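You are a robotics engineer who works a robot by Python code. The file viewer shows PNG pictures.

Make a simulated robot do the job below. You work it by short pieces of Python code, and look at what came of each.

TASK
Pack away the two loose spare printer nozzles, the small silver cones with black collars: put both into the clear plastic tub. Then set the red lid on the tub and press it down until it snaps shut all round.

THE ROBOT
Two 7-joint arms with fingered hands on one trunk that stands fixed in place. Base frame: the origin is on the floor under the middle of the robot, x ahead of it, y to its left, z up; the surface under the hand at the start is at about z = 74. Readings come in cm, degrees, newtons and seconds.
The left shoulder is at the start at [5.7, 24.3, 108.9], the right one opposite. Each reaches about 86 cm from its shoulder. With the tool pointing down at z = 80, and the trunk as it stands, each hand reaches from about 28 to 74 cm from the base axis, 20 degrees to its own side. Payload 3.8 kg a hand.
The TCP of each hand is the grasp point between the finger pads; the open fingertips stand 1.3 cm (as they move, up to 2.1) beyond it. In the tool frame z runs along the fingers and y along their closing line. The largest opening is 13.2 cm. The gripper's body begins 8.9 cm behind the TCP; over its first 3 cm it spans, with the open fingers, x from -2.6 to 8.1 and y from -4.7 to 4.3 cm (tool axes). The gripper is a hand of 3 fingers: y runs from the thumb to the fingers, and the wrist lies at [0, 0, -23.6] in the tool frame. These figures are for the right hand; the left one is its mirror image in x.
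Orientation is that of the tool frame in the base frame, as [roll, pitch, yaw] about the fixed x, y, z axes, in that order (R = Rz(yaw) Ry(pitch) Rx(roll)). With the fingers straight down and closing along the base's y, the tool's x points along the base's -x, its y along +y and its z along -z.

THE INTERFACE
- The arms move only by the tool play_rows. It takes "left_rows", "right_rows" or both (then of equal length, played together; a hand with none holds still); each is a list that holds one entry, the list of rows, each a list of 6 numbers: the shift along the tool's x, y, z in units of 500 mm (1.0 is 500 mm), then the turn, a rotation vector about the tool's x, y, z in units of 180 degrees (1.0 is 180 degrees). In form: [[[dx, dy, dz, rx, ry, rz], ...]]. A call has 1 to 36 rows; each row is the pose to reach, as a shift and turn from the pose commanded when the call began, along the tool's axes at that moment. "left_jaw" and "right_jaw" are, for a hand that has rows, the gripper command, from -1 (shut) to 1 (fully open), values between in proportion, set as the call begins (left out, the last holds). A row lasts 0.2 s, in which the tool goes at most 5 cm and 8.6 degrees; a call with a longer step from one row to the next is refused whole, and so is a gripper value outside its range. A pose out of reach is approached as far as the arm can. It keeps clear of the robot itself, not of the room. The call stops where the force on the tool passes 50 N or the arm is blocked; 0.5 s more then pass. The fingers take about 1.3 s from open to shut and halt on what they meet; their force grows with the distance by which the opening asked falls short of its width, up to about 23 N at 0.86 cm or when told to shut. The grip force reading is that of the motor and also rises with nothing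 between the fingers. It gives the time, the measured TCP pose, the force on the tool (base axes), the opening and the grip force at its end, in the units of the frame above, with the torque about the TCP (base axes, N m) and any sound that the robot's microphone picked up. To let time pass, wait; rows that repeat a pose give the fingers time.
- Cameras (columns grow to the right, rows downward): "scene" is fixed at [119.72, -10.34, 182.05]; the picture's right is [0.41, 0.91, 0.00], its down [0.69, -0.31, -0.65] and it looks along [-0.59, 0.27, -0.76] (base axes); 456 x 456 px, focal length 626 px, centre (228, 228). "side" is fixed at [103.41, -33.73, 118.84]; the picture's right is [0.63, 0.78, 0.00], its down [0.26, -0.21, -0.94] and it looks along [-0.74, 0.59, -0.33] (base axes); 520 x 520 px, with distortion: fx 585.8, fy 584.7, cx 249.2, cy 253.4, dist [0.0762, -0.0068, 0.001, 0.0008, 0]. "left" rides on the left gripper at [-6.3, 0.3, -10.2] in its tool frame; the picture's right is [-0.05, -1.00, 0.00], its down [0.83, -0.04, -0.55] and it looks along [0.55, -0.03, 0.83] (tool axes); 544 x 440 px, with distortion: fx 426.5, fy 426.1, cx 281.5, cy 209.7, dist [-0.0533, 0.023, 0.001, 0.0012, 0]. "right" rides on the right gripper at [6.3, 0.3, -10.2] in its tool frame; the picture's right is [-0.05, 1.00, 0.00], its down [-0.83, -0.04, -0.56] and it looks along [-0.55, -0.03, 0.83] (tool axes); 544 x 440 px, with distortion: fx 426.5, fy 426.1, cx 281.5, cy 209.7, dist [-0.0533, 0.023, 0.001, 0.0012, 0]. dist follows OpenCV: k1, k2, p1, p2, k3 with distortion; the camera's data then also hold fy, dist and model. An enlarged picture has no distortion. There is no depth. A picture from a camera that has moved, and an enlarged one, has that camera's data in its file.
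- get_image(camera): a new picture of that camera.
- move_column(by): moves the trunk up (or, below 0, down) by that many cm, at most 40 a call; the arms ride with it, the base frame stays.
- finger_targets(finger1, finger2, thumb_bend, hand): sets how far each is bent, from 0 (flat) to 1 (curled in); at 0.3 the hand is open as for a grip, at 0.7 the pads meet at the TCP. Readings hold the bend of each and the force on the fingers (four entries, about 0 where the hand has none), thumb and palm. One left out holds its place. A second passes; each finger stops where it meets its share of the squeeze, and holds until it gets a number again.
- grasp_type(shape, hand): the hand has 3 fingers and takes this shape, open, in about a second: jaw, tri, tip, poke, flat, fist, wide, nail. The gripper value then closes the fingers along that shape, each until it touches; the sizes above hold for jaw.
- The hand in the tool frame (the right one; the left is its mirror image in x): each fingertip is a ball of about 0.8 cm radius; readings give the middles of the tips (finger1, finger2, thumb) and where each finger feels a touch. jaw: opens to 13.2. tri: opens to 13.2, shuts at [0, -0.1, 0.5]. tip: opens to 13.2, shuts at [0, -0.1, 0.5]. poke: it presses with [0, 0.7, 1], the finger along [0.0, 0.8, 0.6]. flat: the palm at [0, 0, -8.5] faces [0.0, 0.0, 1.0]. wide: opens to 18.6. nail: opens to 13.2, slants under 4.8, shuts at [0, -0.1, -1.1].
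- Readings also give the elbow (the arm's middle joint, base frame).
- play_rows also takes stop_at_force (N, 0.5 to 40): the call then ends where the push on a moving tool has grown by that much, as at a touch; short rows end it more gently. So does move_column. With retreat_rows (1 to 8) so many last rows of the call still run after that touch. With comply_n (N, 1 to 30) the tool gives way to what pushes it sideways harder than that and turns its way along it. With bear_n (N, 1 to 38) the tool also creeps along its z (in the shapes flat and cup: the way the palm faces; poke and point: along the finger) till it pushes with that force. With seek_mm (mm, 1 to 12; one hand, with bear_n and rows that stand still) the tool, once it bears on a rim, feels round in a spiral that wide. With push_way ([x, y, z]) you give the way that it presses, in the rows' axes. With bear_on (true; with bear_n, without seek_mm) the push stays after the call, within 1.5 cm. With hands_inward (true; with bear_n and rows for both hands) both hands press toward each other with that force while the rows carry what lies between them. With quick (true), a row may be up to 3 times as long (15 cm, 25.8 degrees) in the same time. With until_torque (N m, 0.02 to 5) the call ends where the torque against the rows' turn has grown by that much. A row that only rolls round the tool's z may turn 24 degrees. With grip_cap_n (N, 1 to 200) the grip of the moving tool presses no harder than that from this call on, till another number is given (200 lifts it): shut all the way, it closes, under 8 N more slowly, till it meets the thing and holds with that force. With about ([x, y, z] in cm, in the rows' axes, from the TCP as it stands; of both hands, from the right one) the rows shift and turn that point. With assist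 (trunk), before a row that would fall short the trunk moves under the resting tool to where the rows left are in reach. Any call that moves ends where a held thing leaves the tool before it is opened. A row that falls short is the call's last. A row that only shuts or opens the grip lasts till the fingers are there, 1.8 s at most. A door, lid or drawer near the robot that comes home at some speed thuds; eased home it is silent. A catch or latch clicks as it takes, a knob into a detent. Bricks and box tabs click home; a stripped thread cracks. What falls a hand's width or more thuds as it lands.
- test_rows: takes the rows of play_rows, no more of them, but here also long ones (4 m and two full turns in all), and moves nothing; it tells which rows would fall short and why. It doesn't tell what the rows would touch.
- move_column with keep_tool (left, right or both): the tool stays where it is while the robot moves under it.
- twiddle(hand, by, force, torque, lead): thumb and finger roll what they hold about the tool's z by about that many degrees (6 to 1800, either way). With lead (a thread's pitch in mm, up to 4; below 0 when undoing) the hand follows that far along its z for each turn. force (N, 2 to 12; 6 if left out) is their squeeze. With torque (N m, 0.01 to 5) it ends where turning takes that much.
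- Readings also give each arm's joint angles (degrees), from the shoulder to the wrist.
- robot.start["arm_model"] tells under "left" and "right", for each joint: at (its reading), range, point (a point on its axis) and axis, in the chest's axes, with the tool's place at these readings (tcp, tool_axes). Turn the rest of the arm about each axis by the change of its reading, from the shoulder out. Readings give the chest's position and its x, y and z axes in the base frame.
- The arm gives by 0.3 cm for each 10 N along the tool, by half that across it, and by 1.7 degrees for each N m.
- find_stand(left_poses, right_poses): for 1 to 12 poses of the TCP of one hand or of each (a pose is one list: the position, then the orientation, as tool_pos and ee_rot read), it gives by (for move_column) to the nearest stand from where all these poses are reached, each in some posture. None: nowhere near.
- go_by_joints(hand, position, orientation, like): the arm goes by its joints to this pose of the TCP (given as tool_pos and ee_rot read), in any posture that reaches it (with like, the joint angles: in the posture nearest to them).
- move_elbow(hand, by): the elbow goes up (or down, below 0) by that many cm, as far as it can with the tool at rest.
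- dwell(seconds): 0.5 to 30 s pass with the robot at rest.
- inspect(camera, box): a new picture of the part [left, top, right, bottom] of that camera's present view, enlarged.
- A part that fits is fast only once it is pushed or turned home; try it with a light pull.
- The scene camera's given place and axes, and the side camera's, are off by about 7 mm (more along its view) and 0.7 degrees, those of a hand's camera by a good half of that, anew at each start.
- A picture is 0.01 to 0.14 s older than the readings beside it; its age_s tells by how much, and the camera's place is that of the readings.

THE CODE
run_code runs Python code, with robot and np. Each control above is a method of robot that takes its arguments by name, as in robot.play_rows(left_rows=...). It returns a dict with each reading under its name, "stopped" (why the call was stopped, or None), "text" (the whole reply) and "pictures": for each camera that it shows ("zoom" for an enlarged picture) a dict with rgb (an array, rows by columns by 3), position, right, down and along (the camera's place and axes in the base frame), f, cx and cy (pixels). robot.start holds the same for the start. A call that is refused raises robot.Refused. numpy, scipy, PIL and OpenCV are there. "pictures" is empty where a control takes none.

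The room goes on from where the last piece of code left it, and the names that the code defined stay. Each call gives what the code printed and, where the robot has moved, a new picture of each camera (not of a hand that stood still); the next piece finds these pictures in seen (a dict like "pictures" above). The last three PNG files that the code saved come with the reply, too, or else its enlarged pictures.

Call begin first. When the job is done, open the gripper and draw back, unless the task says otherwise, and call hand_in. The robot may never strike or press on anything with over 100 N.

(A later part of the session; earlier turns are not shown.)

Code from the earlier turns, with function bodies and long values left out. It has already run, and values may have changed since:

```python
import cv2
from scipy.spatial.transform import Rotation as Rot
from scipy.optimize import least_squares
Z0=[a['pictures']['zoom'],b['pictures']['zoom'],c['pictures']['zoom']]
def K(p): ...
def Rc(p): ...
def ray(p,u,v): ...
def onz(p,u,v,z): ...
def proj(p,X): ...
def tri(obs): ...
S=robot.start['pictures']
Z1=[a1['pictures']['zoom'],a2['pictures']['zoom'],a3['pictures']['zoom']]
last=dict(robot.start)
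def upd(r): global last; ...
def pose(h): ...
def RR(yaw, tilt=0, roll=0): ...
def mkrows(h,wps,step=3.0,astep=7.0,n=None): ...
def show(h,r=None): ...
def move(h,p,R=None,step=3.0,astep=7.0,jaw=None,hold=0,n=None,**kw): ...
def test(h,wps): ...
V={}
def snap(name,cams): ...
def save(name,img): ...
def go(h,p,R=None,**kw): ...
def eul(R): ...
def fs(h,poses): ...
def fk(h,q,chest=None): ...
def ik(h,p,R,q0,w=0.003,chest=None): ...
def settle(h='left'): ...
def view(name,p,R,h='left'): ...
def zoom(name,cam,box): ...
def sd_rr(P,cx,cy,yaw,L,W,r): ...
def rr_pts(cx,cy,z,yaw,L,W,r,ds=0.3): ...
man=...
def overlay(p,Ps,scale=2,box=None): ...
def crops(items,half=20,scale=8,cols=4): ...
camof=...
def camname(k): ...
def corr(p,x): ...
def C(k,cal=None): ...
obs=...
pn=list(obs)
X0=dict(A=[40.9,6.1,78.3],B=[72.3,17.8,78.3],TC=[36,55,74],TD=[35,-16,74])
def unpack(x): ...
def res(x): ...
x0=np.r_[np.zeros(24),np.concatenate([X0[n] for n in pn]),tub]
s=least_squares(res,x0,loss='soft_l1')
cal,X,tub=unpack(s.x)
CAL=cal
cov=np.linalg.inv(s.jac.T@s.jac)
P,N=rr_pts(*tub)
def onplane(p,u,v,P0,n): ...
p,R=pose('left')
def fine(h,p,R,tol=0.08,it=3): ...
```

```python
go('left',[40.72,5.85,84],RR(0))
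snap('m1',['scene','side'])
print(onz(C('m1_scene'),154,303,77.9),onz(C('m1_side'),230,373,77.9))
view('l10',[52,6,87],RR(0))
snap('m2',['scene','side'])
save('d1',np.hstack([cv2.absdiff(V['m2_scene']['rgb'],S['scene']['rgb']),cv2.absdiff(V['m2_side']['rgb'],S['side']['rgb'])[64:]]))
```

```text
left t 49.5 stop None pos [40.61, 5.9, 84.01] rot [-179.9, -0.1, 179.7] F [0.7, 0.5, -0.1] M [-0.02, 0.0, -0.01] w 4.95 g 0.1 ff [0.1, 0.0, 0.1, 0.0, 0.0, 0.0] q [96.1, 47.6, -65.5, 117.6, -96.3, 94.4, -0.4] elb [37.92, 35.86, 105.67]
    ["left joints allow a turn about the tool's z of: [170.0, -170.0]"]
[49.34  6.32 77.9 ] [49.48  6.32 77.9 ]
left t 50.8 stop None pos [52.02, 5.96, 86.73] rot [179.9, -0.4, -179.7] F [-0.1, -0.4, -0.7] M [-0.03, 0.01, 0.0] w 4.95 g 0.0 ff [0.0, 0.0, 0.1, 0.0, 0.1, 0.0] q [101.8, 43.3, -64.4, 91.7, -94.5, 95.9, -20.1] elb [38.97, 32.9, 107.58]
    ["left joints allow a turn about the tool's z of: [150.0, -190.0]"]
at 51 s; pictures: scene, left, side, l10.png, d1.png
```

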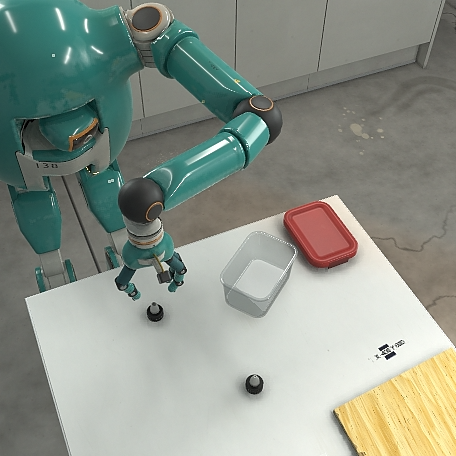

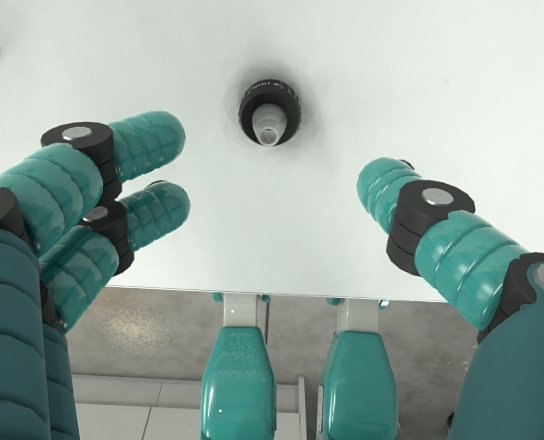

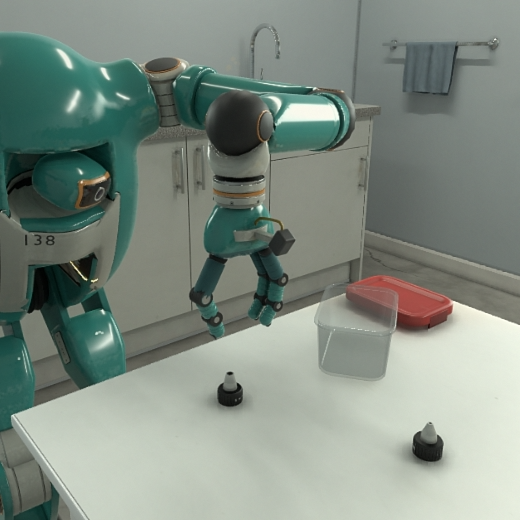

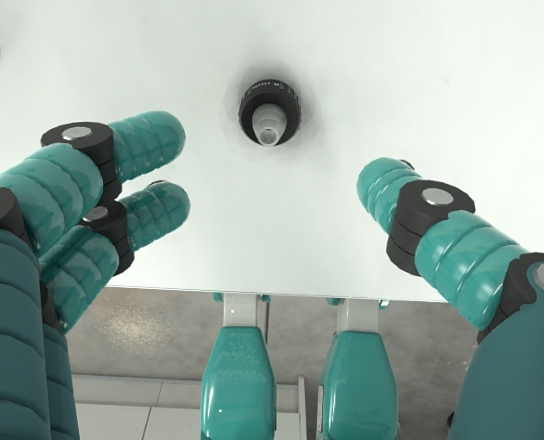

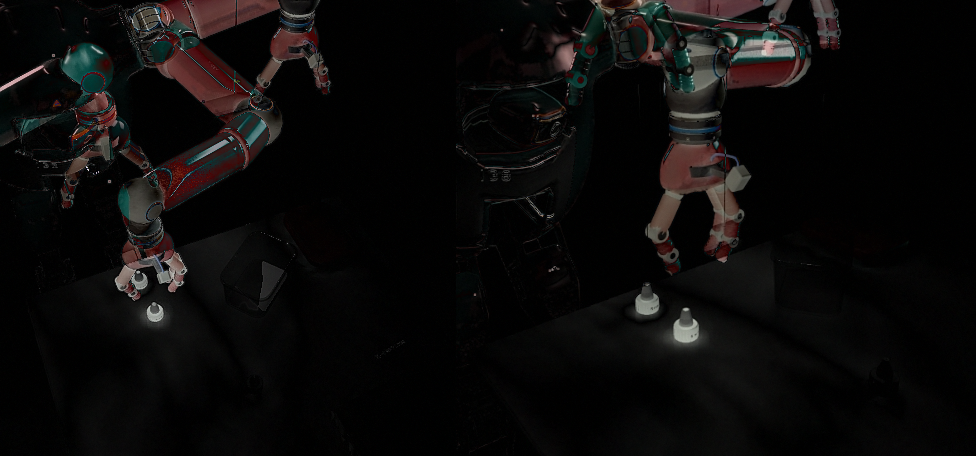

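```python
print(onz(C('l10_left'),269.5,136,77.9))
CMD={h:pose(h) for h in ['left','right']}
def mkrows(h,wps,step=3.0,astep=7.0,n=None):
    p0,R0=CMD[h]; rows=[]; pp,Rp=p0,R0
    for p,R in wps:
        p=np.array(p,float); R=Rp if R is None else R
        rv=(Rp.inv()*R).as_rotvec()
        m=n or int(max(1,np.ceil(np.linalg.norm(p-pp)/step),np.ceil(np.degrees(np.linalg.norm(rv))/astep)))
        for i in range(1,m+1):
            s=i/m; q=pp+(p-pp)*s; Q=Rp*Rot.from_rotvec(rv*s)
            rows.append(list(R0.inv().apply(q-p0)/50)+list((R0.inv()*Q).as_rotvec()/np.pi))
        pp,Rp=p,R
    return [[float(x) for x in r] for r in rows]
def move(h,p,R=None,step=3.0,astep=7.0,jaw=None,hold=0,n=None,alpha=0.3,quiet=False,**kw):
    R=CMD[h][1] if R is None else R; p=np.array(p,float)
    rows=mkrows(h,[(p,R)],step,astep,n); rows+= [rows[-1]]*hold
    assert len(rows)<=36,len(rows)
    k={h+'_rows':[rows]}
    if jaw is not None: k[h+'_jaw']=jaw
    r=upd(robot.play_rows(**k,**kw))
    q,Q=pose(h)
    if r['stopped'] or 'bear_n' in kw or 'comply_n' in kw or np.linalg.norm(q-p)>1: CMD[h]=(q,Q)
    else: CMD[h]=(p+alpha*(q-p),R*Rot.from_rotvec(alpha*(R.inv()*Q).as_rotvec()))
    if not quiet: show(h)
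    return r
def show(h,r=None):
    r=r or last
    print(h,'t',r['t'],'pos',r[h+'_tool_pos'],'rot',r[h+'_ee_rot'],'F',r[h+'_wrist_force'],'M',r[h+'_moment'],'w',r[h+'_width'],'g',r[h+'_grip_force'],'ff',r[h+'_finger forces'],'q',r[h+'_joint angles'])
    ex=[l for l in r['text'].split('\n') if not l.startswith(('left_','right_','t:','trunk travel','chest','left joints','right joints'))]
    if ex: print('   ',ex)
A=onz(C('l10_left'),269.5,136,77.9)
go('left',[A[0],A[1],81],RR(0)); settle(); snap('l11',['left']); print(proj(C('l11_left'),A))
save('o1',overlay(C('l11_left'),[([A],(255,0,0))],2))
```

```text
[49.53  6.13 77.9 ]
left t 52.4 pos [49.46, 5.86, 80.97] rot [-179.9, 0.4, -179.8] F [0.6, 0.1, 0.1] M [0.01, 0.02, 0.01] w 4.95 g 0.1 ff [0.1, 0.0, 0.0, 0.0, 0.0, 0.0] q [96.0, 43.7, -67.2, 97.9, -99.8, 91.0, -15.8]
[[272.71 139.11]]
at 53 s; pictures: scene, left, side, o1.png
```

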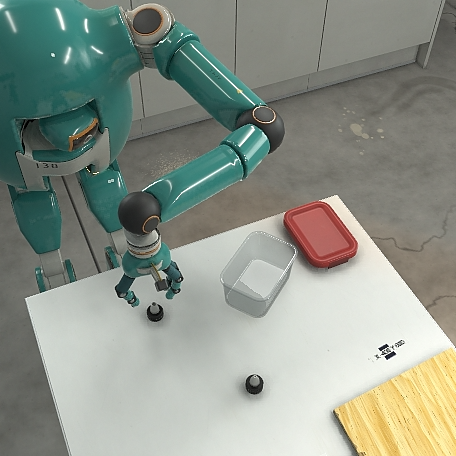

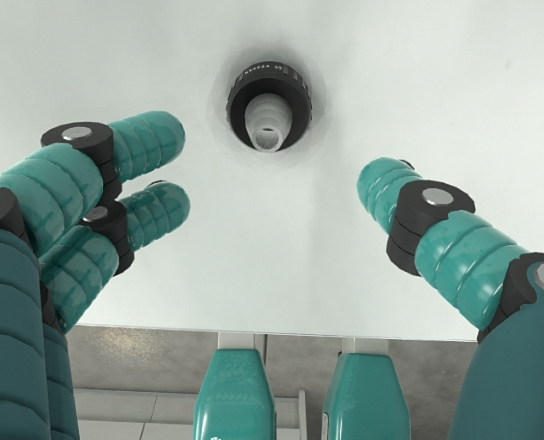

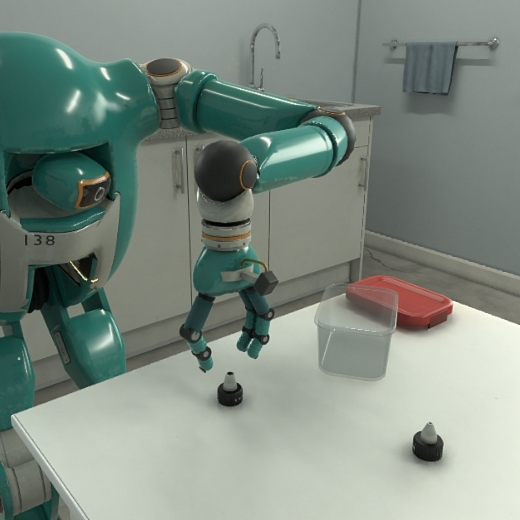

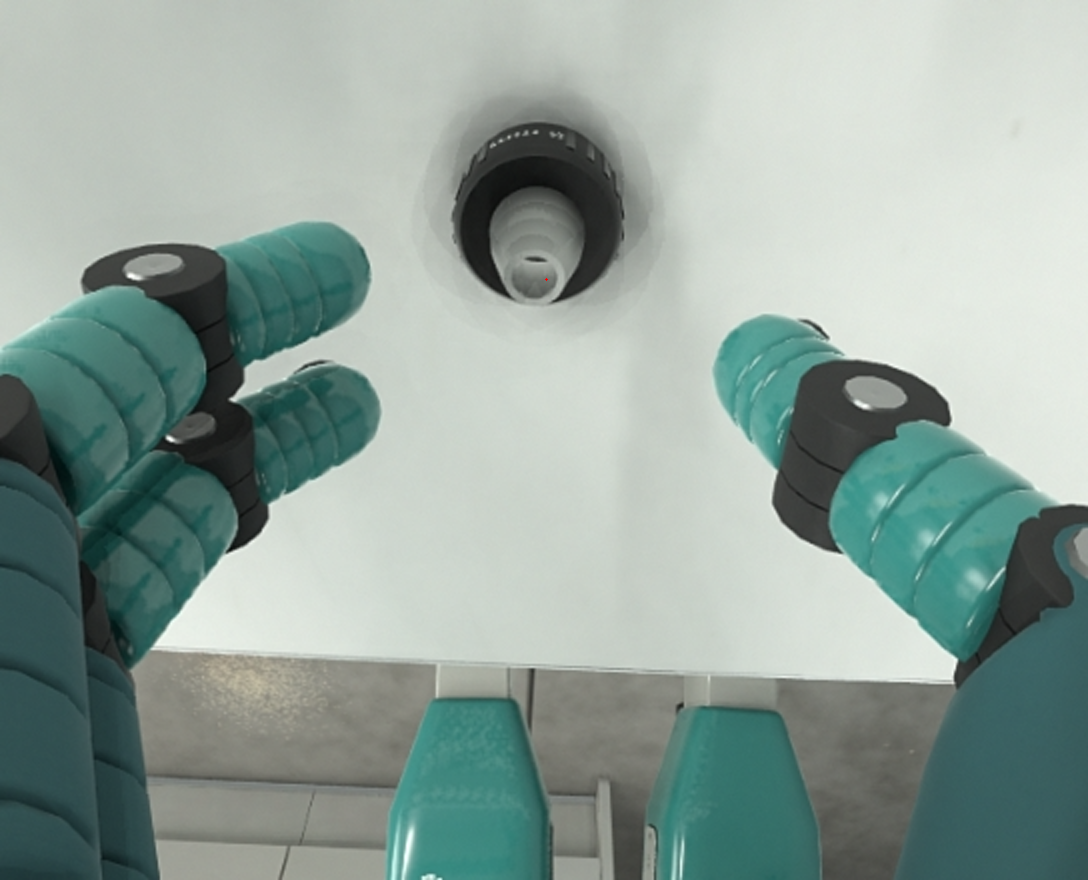

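```python
A=onz(C('l11_left'),267,138.5,77.9);print(A)
move('left',[A[0],A[1]+0.1,75.85],RR(0),step=0.6,stop_at_force=4,hold=2)
snap('l12',['left'])
p,R=pose('left');tips=R.apply(last['left_fingertips'])+p
save('o1',overlay(C('l12_left'),[([A],(255,0,0)),(tips,(255,255,0))],2))
```

```text
[49.54  6.32 77.9 ]
left t 55.5 pos [49.56, 6.42, 75.99] rot [-180.0, 0.4, -179.7] F [-0.9, -0.5, 0.0] M [-0.04, 0.01, 0.03] w 4.95 g 0.1 ff [0.0, 0.0, 0.1, 0.0, 0.1, 0.0] q [91.8, 42.6, -69.9, 95.7, -104.2, 86.6, -17.4]
at 56 s; pictures: scene, left, side, o1.png
```

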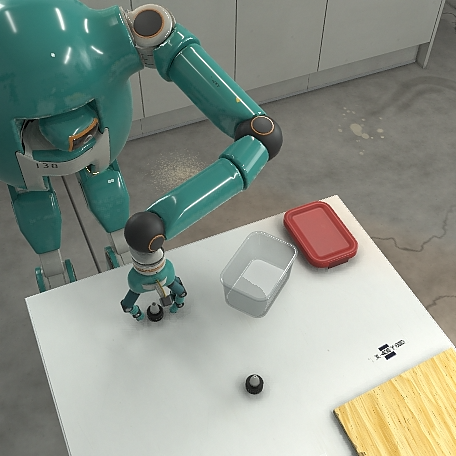

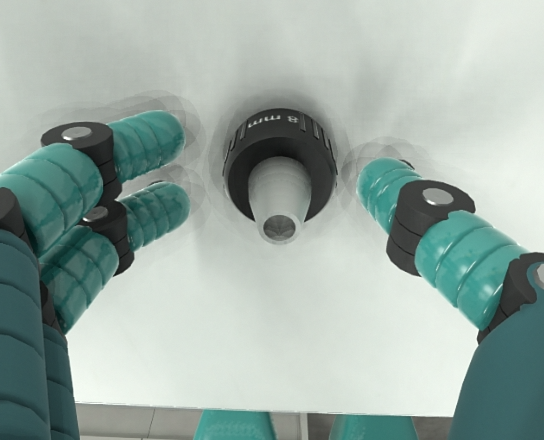

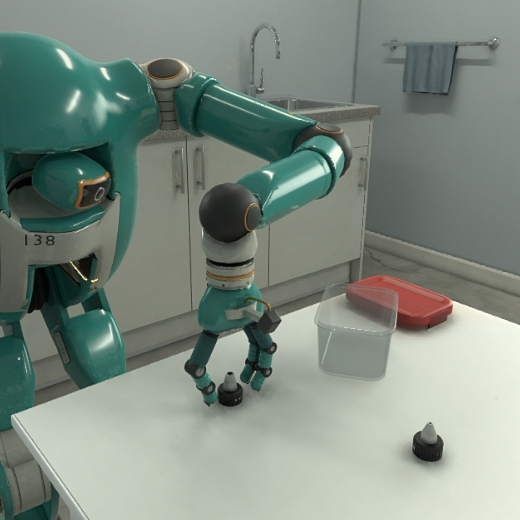

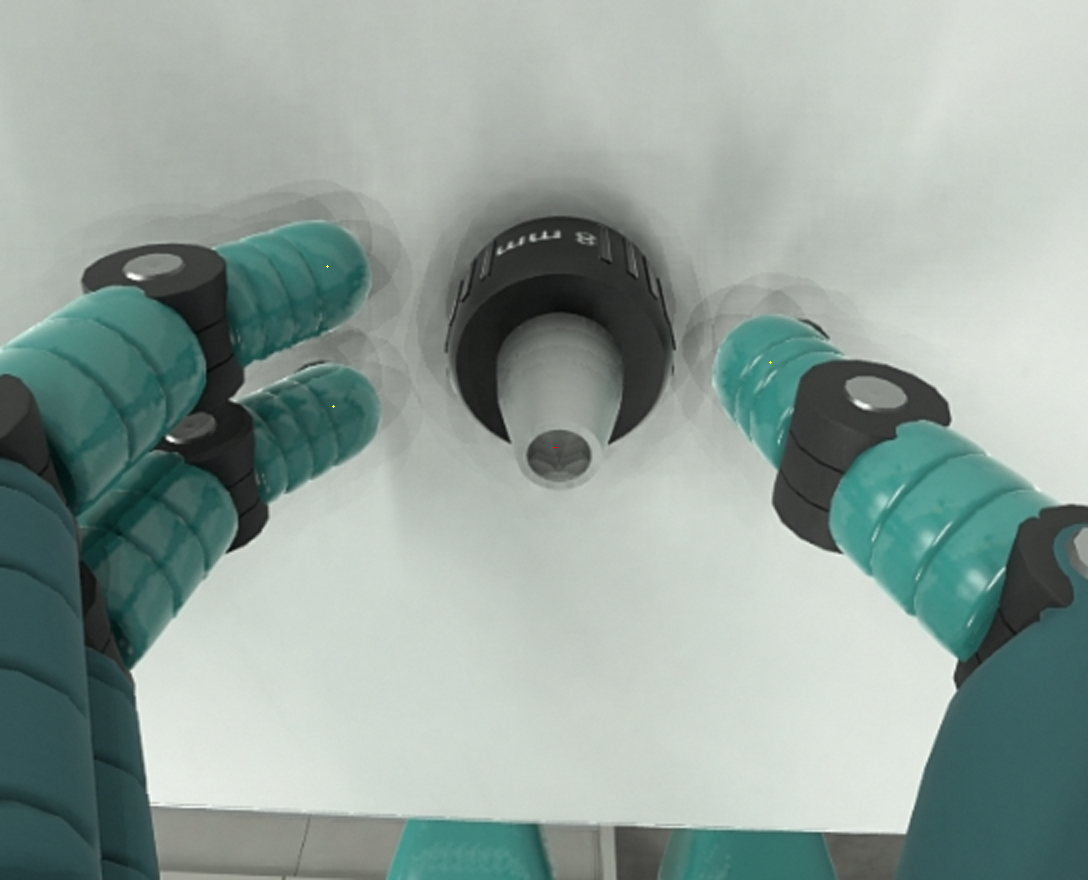

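```python
move('left',CMD['left'][0]+[0,0,-0.15],n=1,hold=2)
move('left',CMD['left'][0],n=1,hold=5,jaw=-1,grip_cap_n=7.5); print(last['left_fingertips'])
zgripA=pose('left')[0][2]
move('left',CMD['left'][0]+[0,0,4],step=0.8,hold=2); print(last['left_fingertips'])
zoom('zs3','side',[160,290,300,430])
```

```text
left t 56.2 pos [49.66, 6.44, 75.91] rot [-179.9, 0.3, -179.7] F [0.7, 0.4, 0.6] M [0.01, 0.0, 0.02] w 4.95 g 0.2 ff [0.1, 0.0, 0.0, 0.0, 0.1, 0.0] q [91.7, 42.5, -70.0, 95.6, -104.3, 86.5, -17.4]
left t 58.6 pos [49.65, 6.44, 75.91] rot [-179.9, 0.3, -179.7] F [-0.1, 0.5, 0.0] M [0.0, -0.02, 0.01] w 2.49 g 8.1 ff [3.4, 3.4, 0.1, 0.1, 6.7, 0.0] q [91.7, 42.5, -70.0, 95.6, -104.3, 86.5, -17.4]
[[-1.2, 2.11, 0.54], [1.22, 2.05, 0.45], [0.03, -2.13, 0.45]]
left t 60.1 pos [49.61, 6.4, 79.9] rot [-179.8, 0.4, -179.6] F [0.5, 0.1, 0.3] M [0.0, 0.01, 0.01] w 2.49 g 7.5 ff [3.3, 3.5, 0.0, 0.1, 6.7, 0.0] q [94.8, 43.9, -67.7, 97.6, -100.8, 90.0, -16.5]
[[-1.2, 2.11, 0.54], [1.22, 2.05, 0.45], [0.03, -2.13, 0.45]]
at 60 s; pictures: scene, left, side, zs3.png
```

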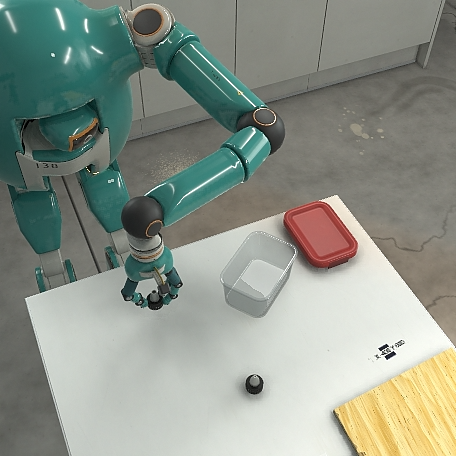

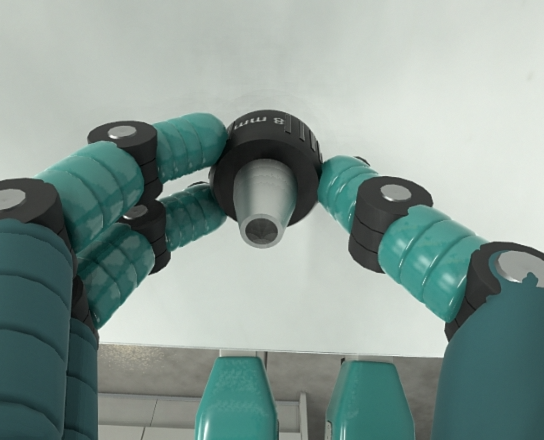

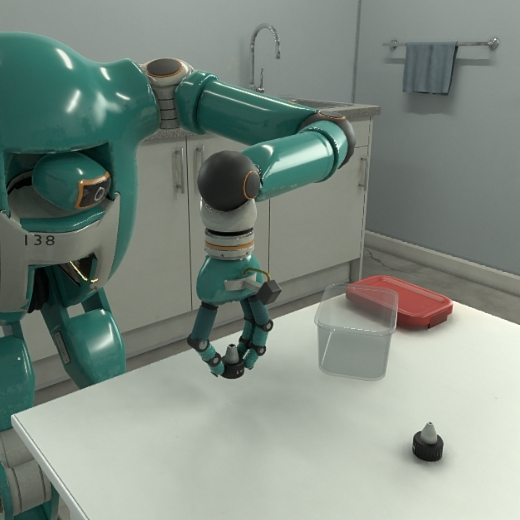

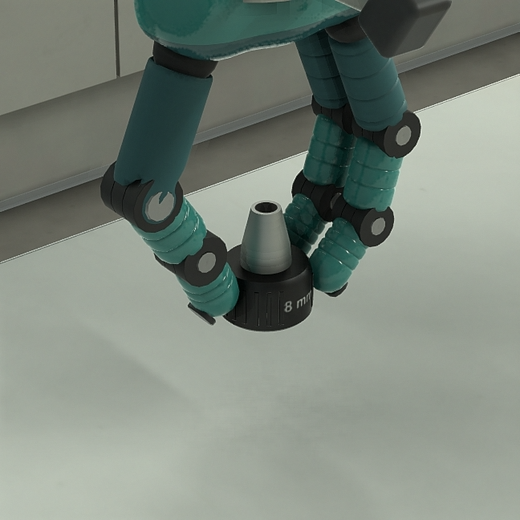

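```python
TY=tub[3]+90
eu=np.array([-np.sin(np.radians(TY)),np.cos(np.radians(TY)),0]);ev=np.array([np.cos(np.radians(TY)),np.sin(np.radians(TY)),0])
def T(u,v,z): return np.array([tub[0],tub[1],z])+u*eu+v*ev
def inT(p): d=np.array(p)-[tub[0],tub[1],0]; return np.array([d@eu,d@ev,d[2]])
go('left',[49.6,6.4,89],RR(0),step=2)
go('left',T(0.3,-1.75,89),RR(TY),step=2,astep=5)
go('left',T(0.3,-1.75,85.5),RR(TY),step=1); print(inT(pose('left')[0]))
snap('l13',['left','scene','side'])
P,N=rr_pts(*tub)
save('o1',overlay(C('l13_left'),[(P,(255,0,0))],2))
zoom('zs4','side',[270,210,450,390]);camof['zs4']='side'
save('zs4',overlay(C('zs4'),[(P,(255,0,0))],1))
```

```text
left t 61.6 pos [49.55, 6.6, 89.0] rot [179.8, -0.1, 179.7] F [-0.6, 0.3, 0.0] M [-0.01, -0.01, 0.0] w 2.49 g 7.4 ff [3.4, 3.4, 0.0, 0.1, 6.7, 0.1] q [103.1, 46.5, -63.8, 98.7, -91.6, 97.1, -15.9]
left t 64.4 pos [50.29, 27.65, 88.94] rot [-179.9, -0.1, -144.1] F [-0.2, -0.7, -0.1] M [0.0, -0.01, 0.0] w 2.49 g 7.7 ff [3.5, 3.4, 0.1, 0.0, 6.7, 0.1] q [90.4, 76.5, -57.1, 104.8, -87.5, 93.2, -4.5]
left t 65.7 pos [50.2, 27.5, 85.51] rot [-179.9, -0.1, -143.7] F [0.3, -0.2, -0.6] M [-0.03, -0.04, 0.03] w 2.49 g 7.8 ff [3.5, 3.4, 0.1, 0.0, 6.7, 0.0] q [87.1, 75.3, -58.4, 104.7, -90.6, 89.7, -3.9]
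[ 0.14 -1.75 85.51]
at 66 s; pictures: scene, left, side, o1.png, zs4.png
```

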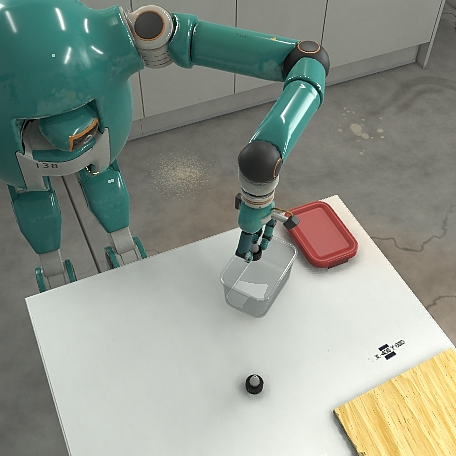

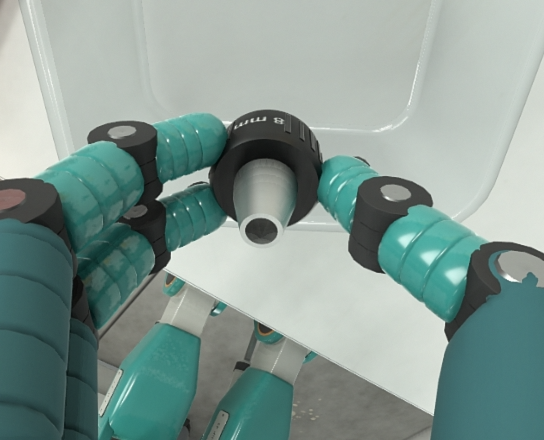

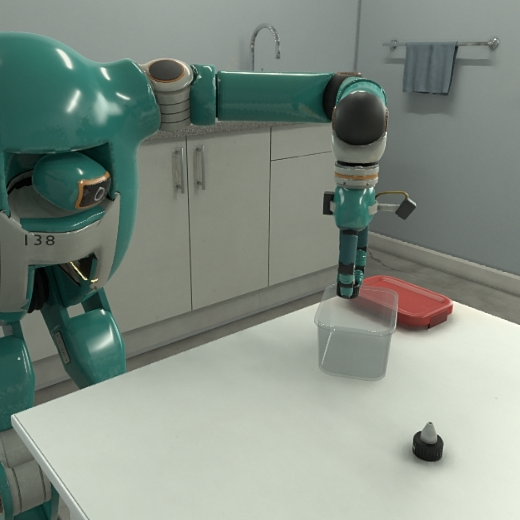

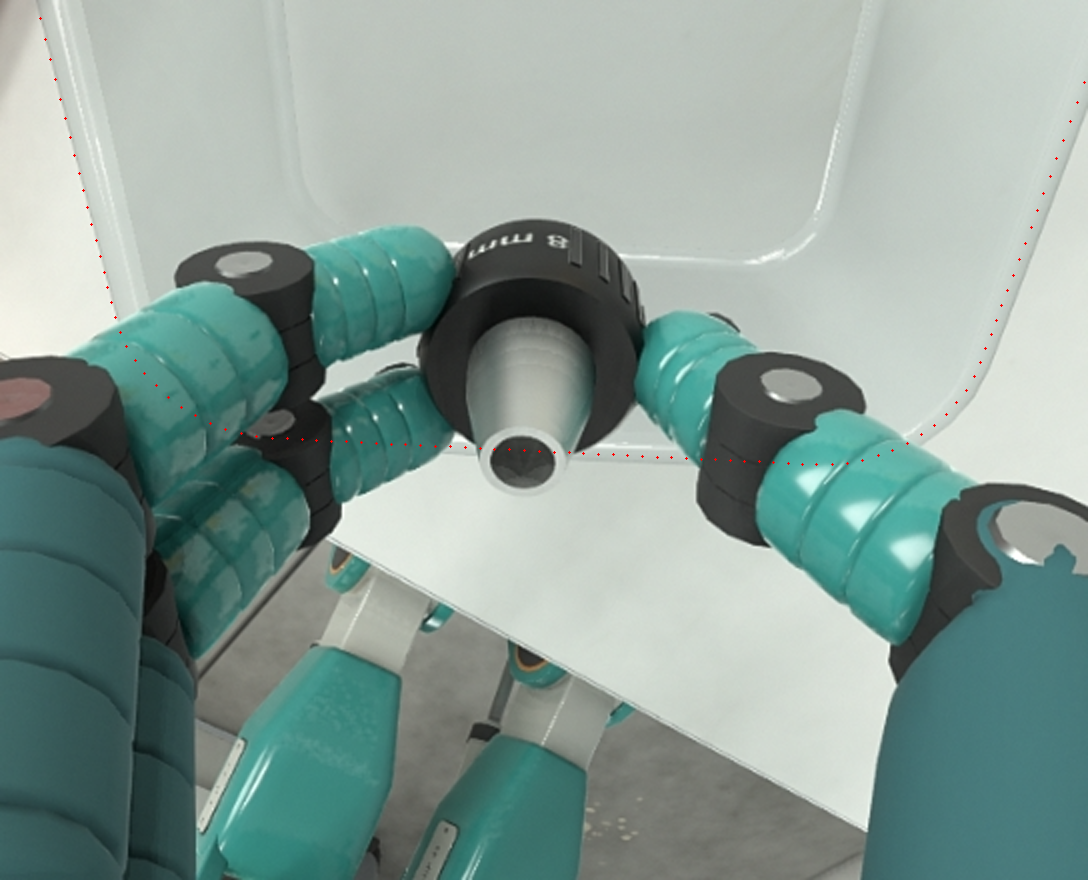

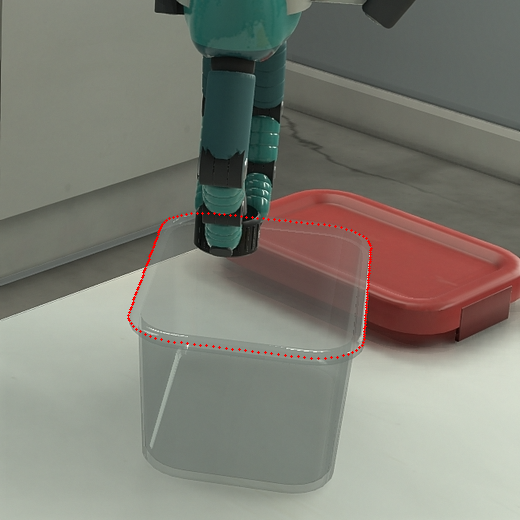

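```python
move('left',T(0.35,-1.75,79.0),RR(TY),step=0.5,stop_at_force=3,hold=1); print(inT(pose('left')[0]))
zoom('zs5','side',[270,210,450,390]);camof['zs5']='side'
save('zs5',overlay(C('zs5'),[(P,(255,0,0))],1))
zoom('zs6','scene',[190,190,340,340])
```

```text
left t 68.9 pos [50.22, 27.69, 78.95] rot [-179.9, -0.2, -143.7] F [-0.4, 0.4, -0.5] M [0.0, -0.02, 0.0] w 2.29 g 7.2 ff [3.5, 3.6, 0.1, 0.1, 7.0, 0.1] q [82.6, 73.2, -62.9, 103.6, -95.8, 82.4, -4.0]
[ 0.28 -1.62 78.95]
at 69 s; pictures: scene, left, side, zs5.png, zs6.png
```

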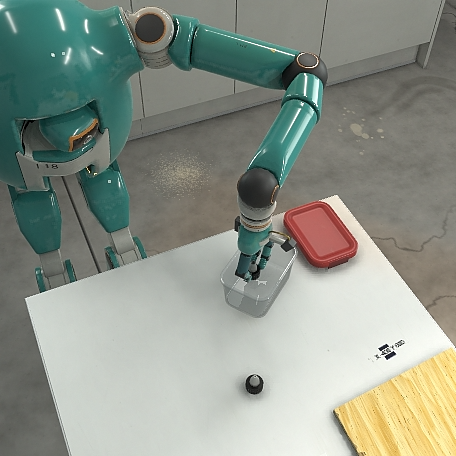

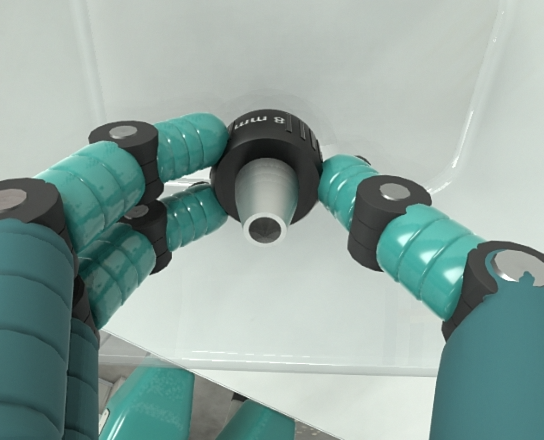

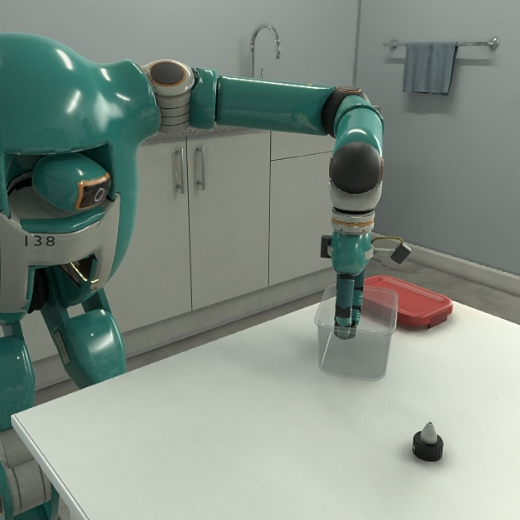

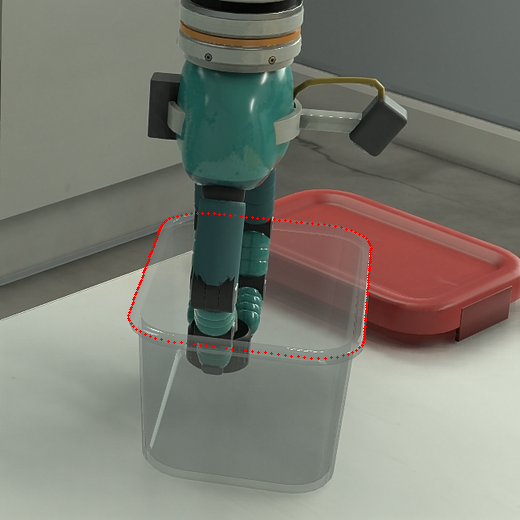

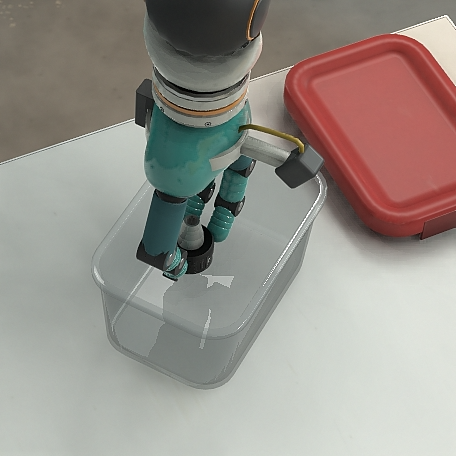

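```python
print(last['left_fingertips'])
move('left',T(0.35,-1.85,77.0),RR(TY),step=0.4,stop_at_force=3)
if not last['stopped']: move('left',T(0.35,-1.85,75.8),RR(TY),step=0.1,stop_at_force=2)
print(inT(pose('left')[0]),last['left_fingertips'])
zoom('zs5','side',[270,230,450,410])
save('zs5',overlay(C('zs5'),[(P,(255,0,0))],1))
```

```text
[[-1.18, 2.0, 0.65], [1.22, 1.92, 0.56], [-0.05, -2.16, 0.48]]
left t 70.4 pos [50.05, 27.58, 76.91] rot [-179.9, -0.2, -143.7] F [-0.7, -0.2, -0.4] M [0.01, -0.02, -0.02] w 2.29 g 7.4 ff [3.5, 3.6, 0.1, 0.0, 7.0, 0.1] q [80.9, 72.2, -63.7, 102.8, -97.6, 80.6, -4.1]
left t 72.8 pos [49.92, 27.51, 76.34] rot [-179.9, -0.1, -143.7] F [0.1, -0.3, 1.7] M [0.02, -0.02, -0.02] w 2.3 g 7.5 ff [3.8, 3.7, 0.0, 0.1, 7.0, 0.1] q [80.3, 71.9, -63.9, 103.0, -98.2, 80.0, -3.7]
    ["stopped in row 9 (left hand): the force on the tool changed by as much as was asked; the commanded pose now lies on the row's line, as far along as the tool got"]
[ 0.31 -1.97 76.34] [[-1.18, 2.0, 0.65], [1.22, 1.92, 0.56], [-0.05, -2.16, 0.48]]
at 73 s; pictures: scene, left, side, zs5.png
```

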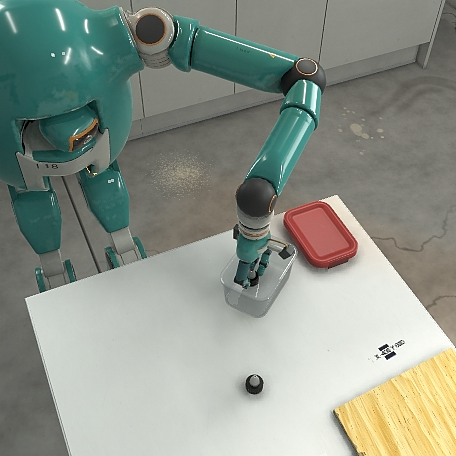

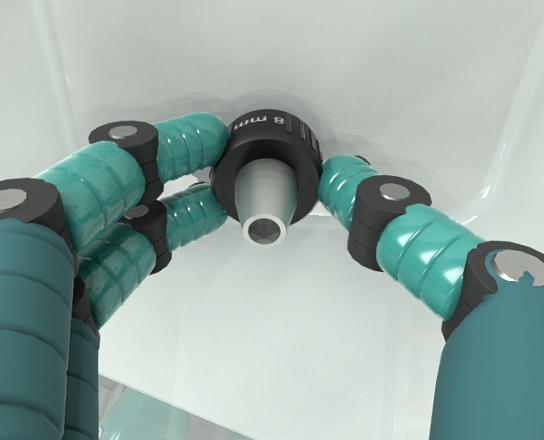

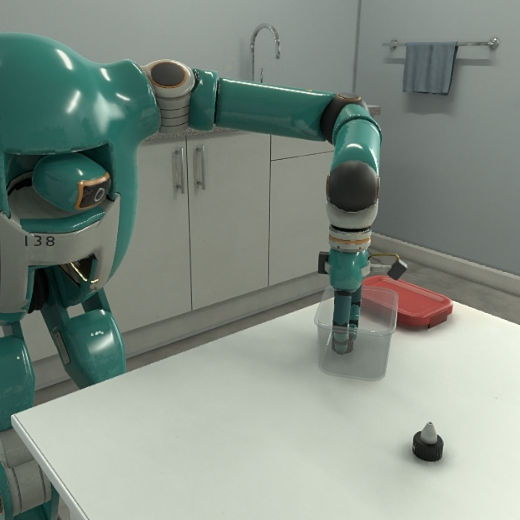

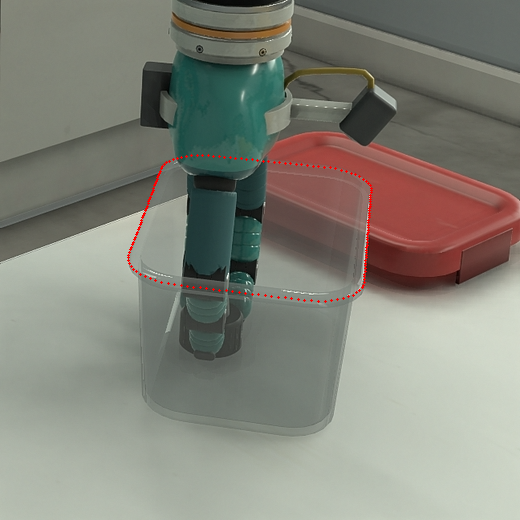

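```python
move('left',CMD['left'][0],n=1,hold=5,jaw=-0.44);print(last['left_fingertips'])
move('left',T(0.35,-1.8,81),RR(TY),step=0.5,stop_at_force=3)
if not last['stopped']:
    go('left',T(0.35,-1.0,90),RR(TY),step=1.5)
    zoom('zs5','side',[270,230,450,410]); save('zs5',overlay(C('zs5'),[(P,(255,0,0))],1))
for tilt in [4,6,8,10,12,15]:
    print(tilt,fs('left',[([72,18,75.7],RR(0,-tilt)),([72,18,82],RR(0,-tilt))]),ik('left',np.array([72,18,75.7]),RR(0,-tilt),np.array(last['left_joint angles'])))
```

```text
left t 74.9 pos [49.92, 27.51, 76.31] rot [-179.9, -0.1, -143.7] F [-0.3, 0.5, -0.1] M [0.01, 0.01, -0.01] w 3.53 g 0.0 ff [0.0, 0.1, 0.0, 0.1, 0.0, 0.1] q [80.3, 71.8, -63.9, 103.0, -98.2, 80.0, -3.7]
[[-1.17, 2.58, 0.61], [1.21, 2.62, 0.61], [-0.05, -2.82, 0.53]]
left t 77.4 pos [50.03, 27.64, 80.98] rot [-179.9, -0.1, -143.7] F [-0.5, 0.3, -0.1] M [-0.01, 0.05, 0.01] w 3.53 g 0.1 ff [0.0, 0.1, 0.1, 0.0, 0.0, 0.0] q [83.8, 74.4, -61.3, 104.7, -94.1, 84.7, -3.9]
left t 79.3 pos [50.67, 28.14, 90.12] rot [-179.9, -0.1, -143.7] F [-0.3, -0.3, -0.4] M [0.01, 0.0, -0.03] w 3.54 g 0.1 ff [0.1, 0.0, 0.0, 0.0, 0.0, 0.0] q [91.6, 76.9, -56.5, 103.7, -86.6, 94.6, -5.0]
4 by: None (array([103.54,  21.82, -71.23,  11.32, -94.87,  75.5 , -78.81]), np.float64(0.8595758663238362))
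6 by: None (array([103.08,  22.17, -69.25,  12.47, -97.33,  74.42, -78.06]), np.float64(0.23370608909409216))
8 by: None (array([100.76,  28.04, -69.27,  25.75, -99.54,  73.58, -70.7 ]), np.float64(0.021652910516602345))
10 by: -20.0 (array([  99.3 ,   31.76,  -69.72,   34.21, -101.04,   72.13,  -65.8 ]), np.float64(0.012449583364831169))
12 by: -20.0 (array([  98.23,   34.44,  -70.1 ,   40.32, -102.56,   70.56,  -62.05]), np.float64(0.009071799959590284))
15 by: -20.0 (array([  96.94,   37.56,  -70.67,   47.54, -105.03,   68.16,  -57.27]), np.float64(0.006506873460415783))
at 79 s; pictures: scene, left, side, zs5.png
```

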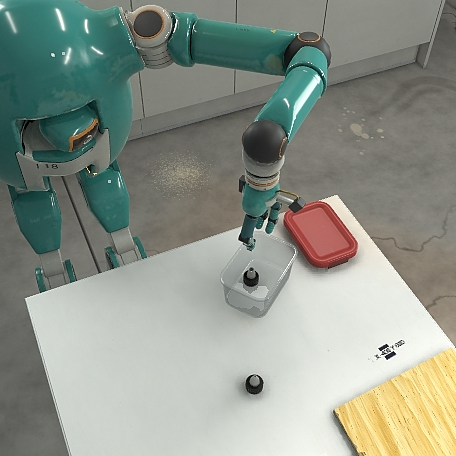

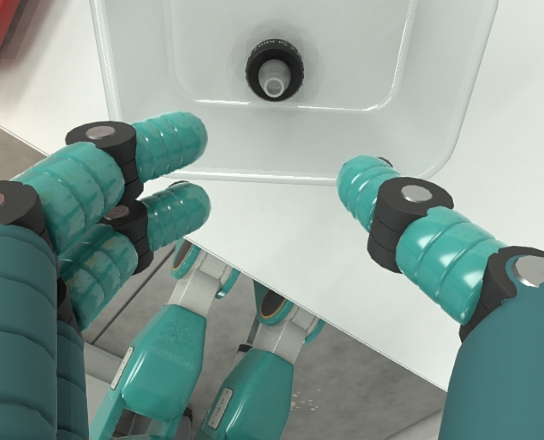

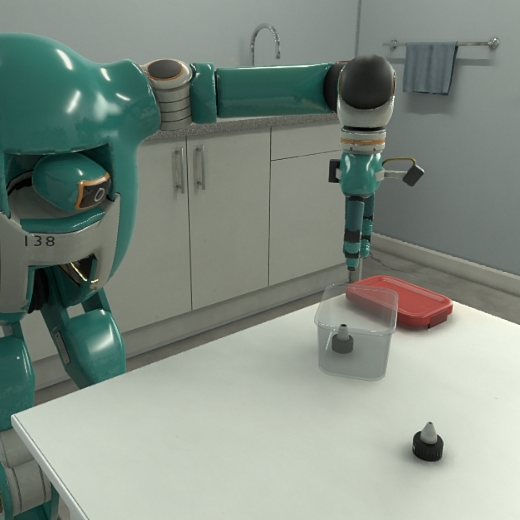

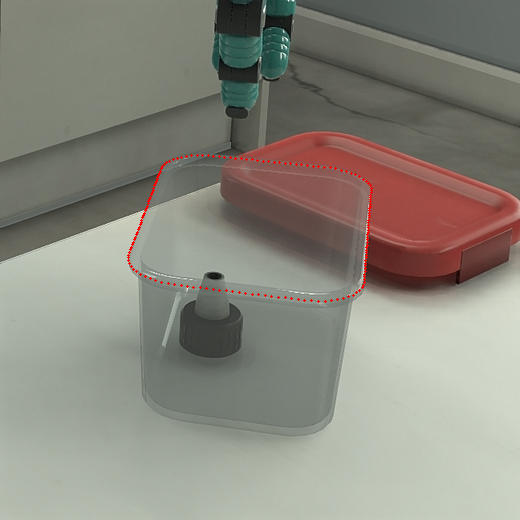

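```python
snap('l14',['left']); print('A in tub',inT(onz(C('l14_left'),275.5,88.5,78.45)))
RB=RR(0,-12)
test('left',[([62,20,90],RB),([72,18,83],RB),([72,18,75.7],RB)])
go('left',[62,20,90],RB,jaw=-0.15)
go('left',[72,18,82.5],RB,step=2); settle(); snap('l15',['left'])
save('o1',overlay(C('l15_left'),[([X['B']+[0,0,.2]],(255,0,0))],2))
```

```text
A in tub [ 0.51 -2.01 78.45]
every row is in reach
left fingertips at the last pose, as now bent (base frame): [[73.3, 20.6, 75.3], [71.0, 20.6, 74.8], [72.1, 15.2, 75.1]]
left t 81.1 pos [62.01, 20.05, 89.78] rot [179.3, 11.8, 179.7] F [-0.2, 0.1, 0.9] M [0.01, -0.02, 0.02] w 5.47 g 0.1 ff [0.1, 0.0, 0.0, 0.1, 0.0, 0.1] q [99.2, 58.5, -60.8, 86.5, -101.2, 89.5, -41.0]
left t 82.9 pos [71.99, 17.95, 82.54] rot [179.6, 12.0, 179.8] F [0.6, 0.0, 0.0] M [-0.02, 0.0, 0.02] w 5.47 g 0.0 ff [0.0, 0.0, 0.1, 0.0, 0.0, 0.1] q [101.7, 38.0, -64.6, 46.1, -105.1, 79.1, -60.3]
at 83 s; pictures: scene, left, side, o1.png
```

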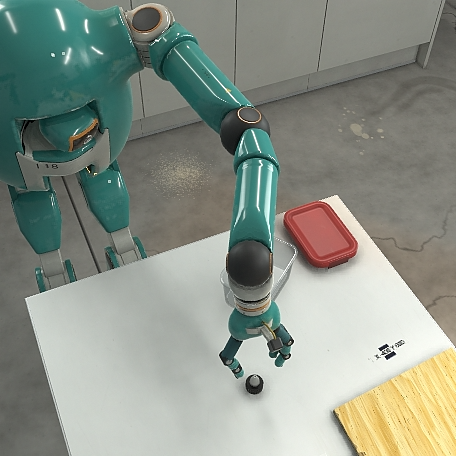

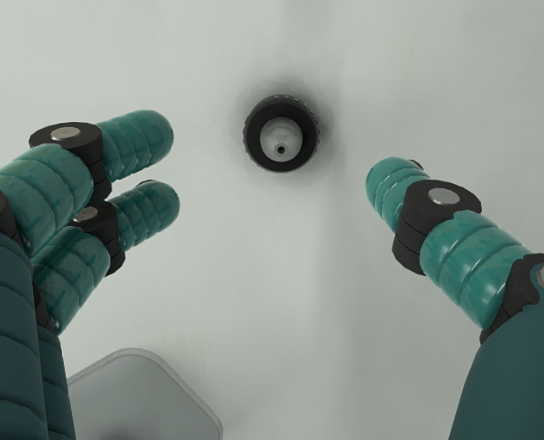

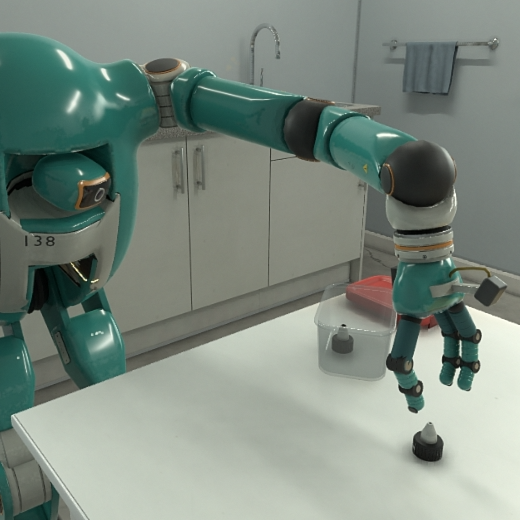

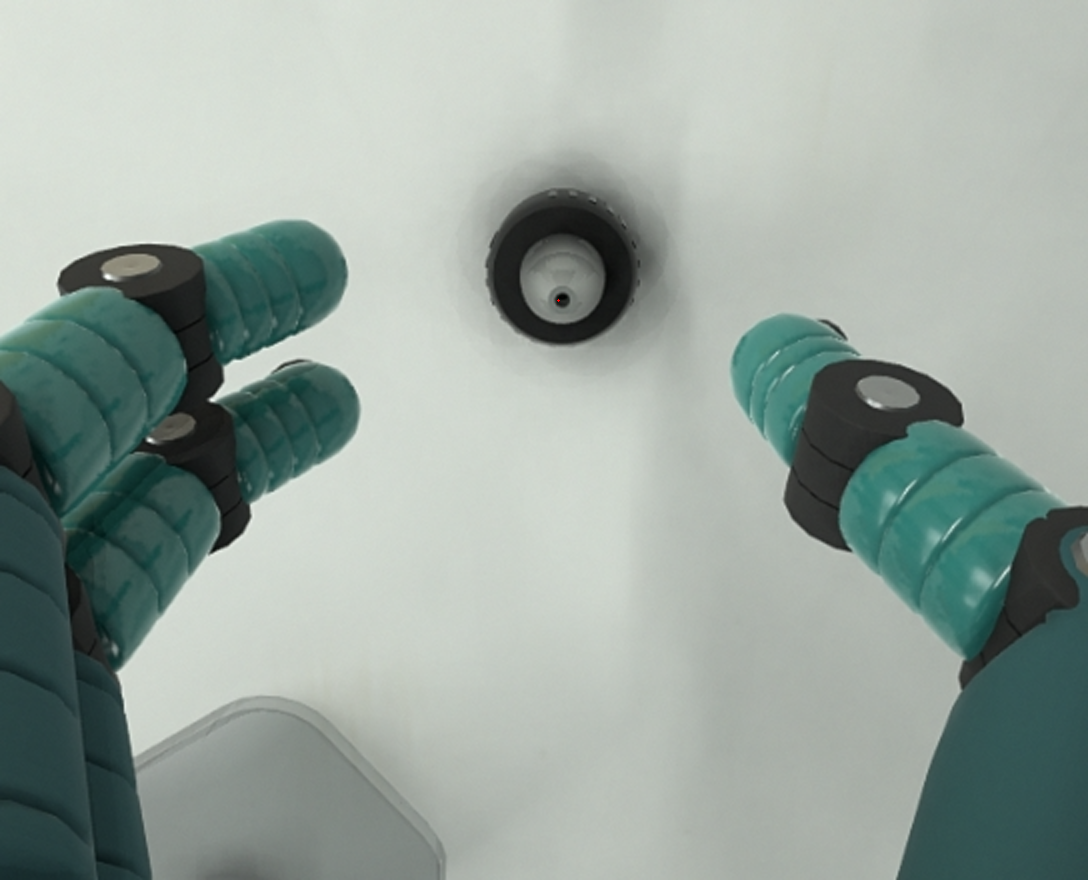

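```python
B=onz(C('l15_left'),281,149.5,78.0);print(B)
RB=RR(0,-8)
r=test('left',[([B[0]-0.1,B[1]-0.1,81],RB),([B[0]-0.1,B[1]-0.1,75.7],RB)])
if 'every row is in reach' not in r['text']: RB=RR(0,-10.5)
go('left',[B[0]-0.1,B[1]-0.1,80.5],RB,step=1,astep=2)
move('left',[B[0]-0.1,B[1]-0.1,75.9],RB,step=0.5,stop_at_force=3,hold=2)
snap('l16',['left'])
p,R=pose('left');tips=R.apply(last['left_fingertips'])+p;print(tips,onz(C('l16_left'),281,149.5,78.0))
save('o1',overlay(C('l16_left'),[([B],(255,0,0)),(tips,(255,255,0))],2))
```

```text
[72.01 17.89 78.  ]
every row is in reach
left fingertips at the last pose, as now bent (base frame): [[73.2, 21.4, 75.3], [70.9, 21.4, 74.9], [72.0, 14.1, 75.2]]
left t 84.5 pos [72.06, 17.52, 80.49] rot [-179.7, 8.0, 179.9] F [0.3, -0.5, -0.4] M [-0.02, -0.01, 0.02] w 5.47 g 0.0 ff [0.1, 0.1, 0.0, 0.1, 0.1, 0.0] q [102.6, 31.9, -64.5, 33.3, -103.0, 79.6, -67.2]
left t 87.1 pos [71.89, 17.8, 75.98] rot [-179.7, 8.0, -180.0] F [-0.9, 0.0, 0.4] M [-0.01, 0.02, 0.01] w 5.47 g 0.0 ff [0.1, 0.0, 0.0, 0.0, 0.0, 0.0] q [99.9, 28.2, -65.1, 27.1, -103.3, 74.8, -70.2]
[[73.19 21.37 75.53]
 [70.83 21.39 75.21]
 [71.98 14.07 75.52]] [73.64 17.68 78.  ]
at 87 s; pictures: scene, left, side, o1.png
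```

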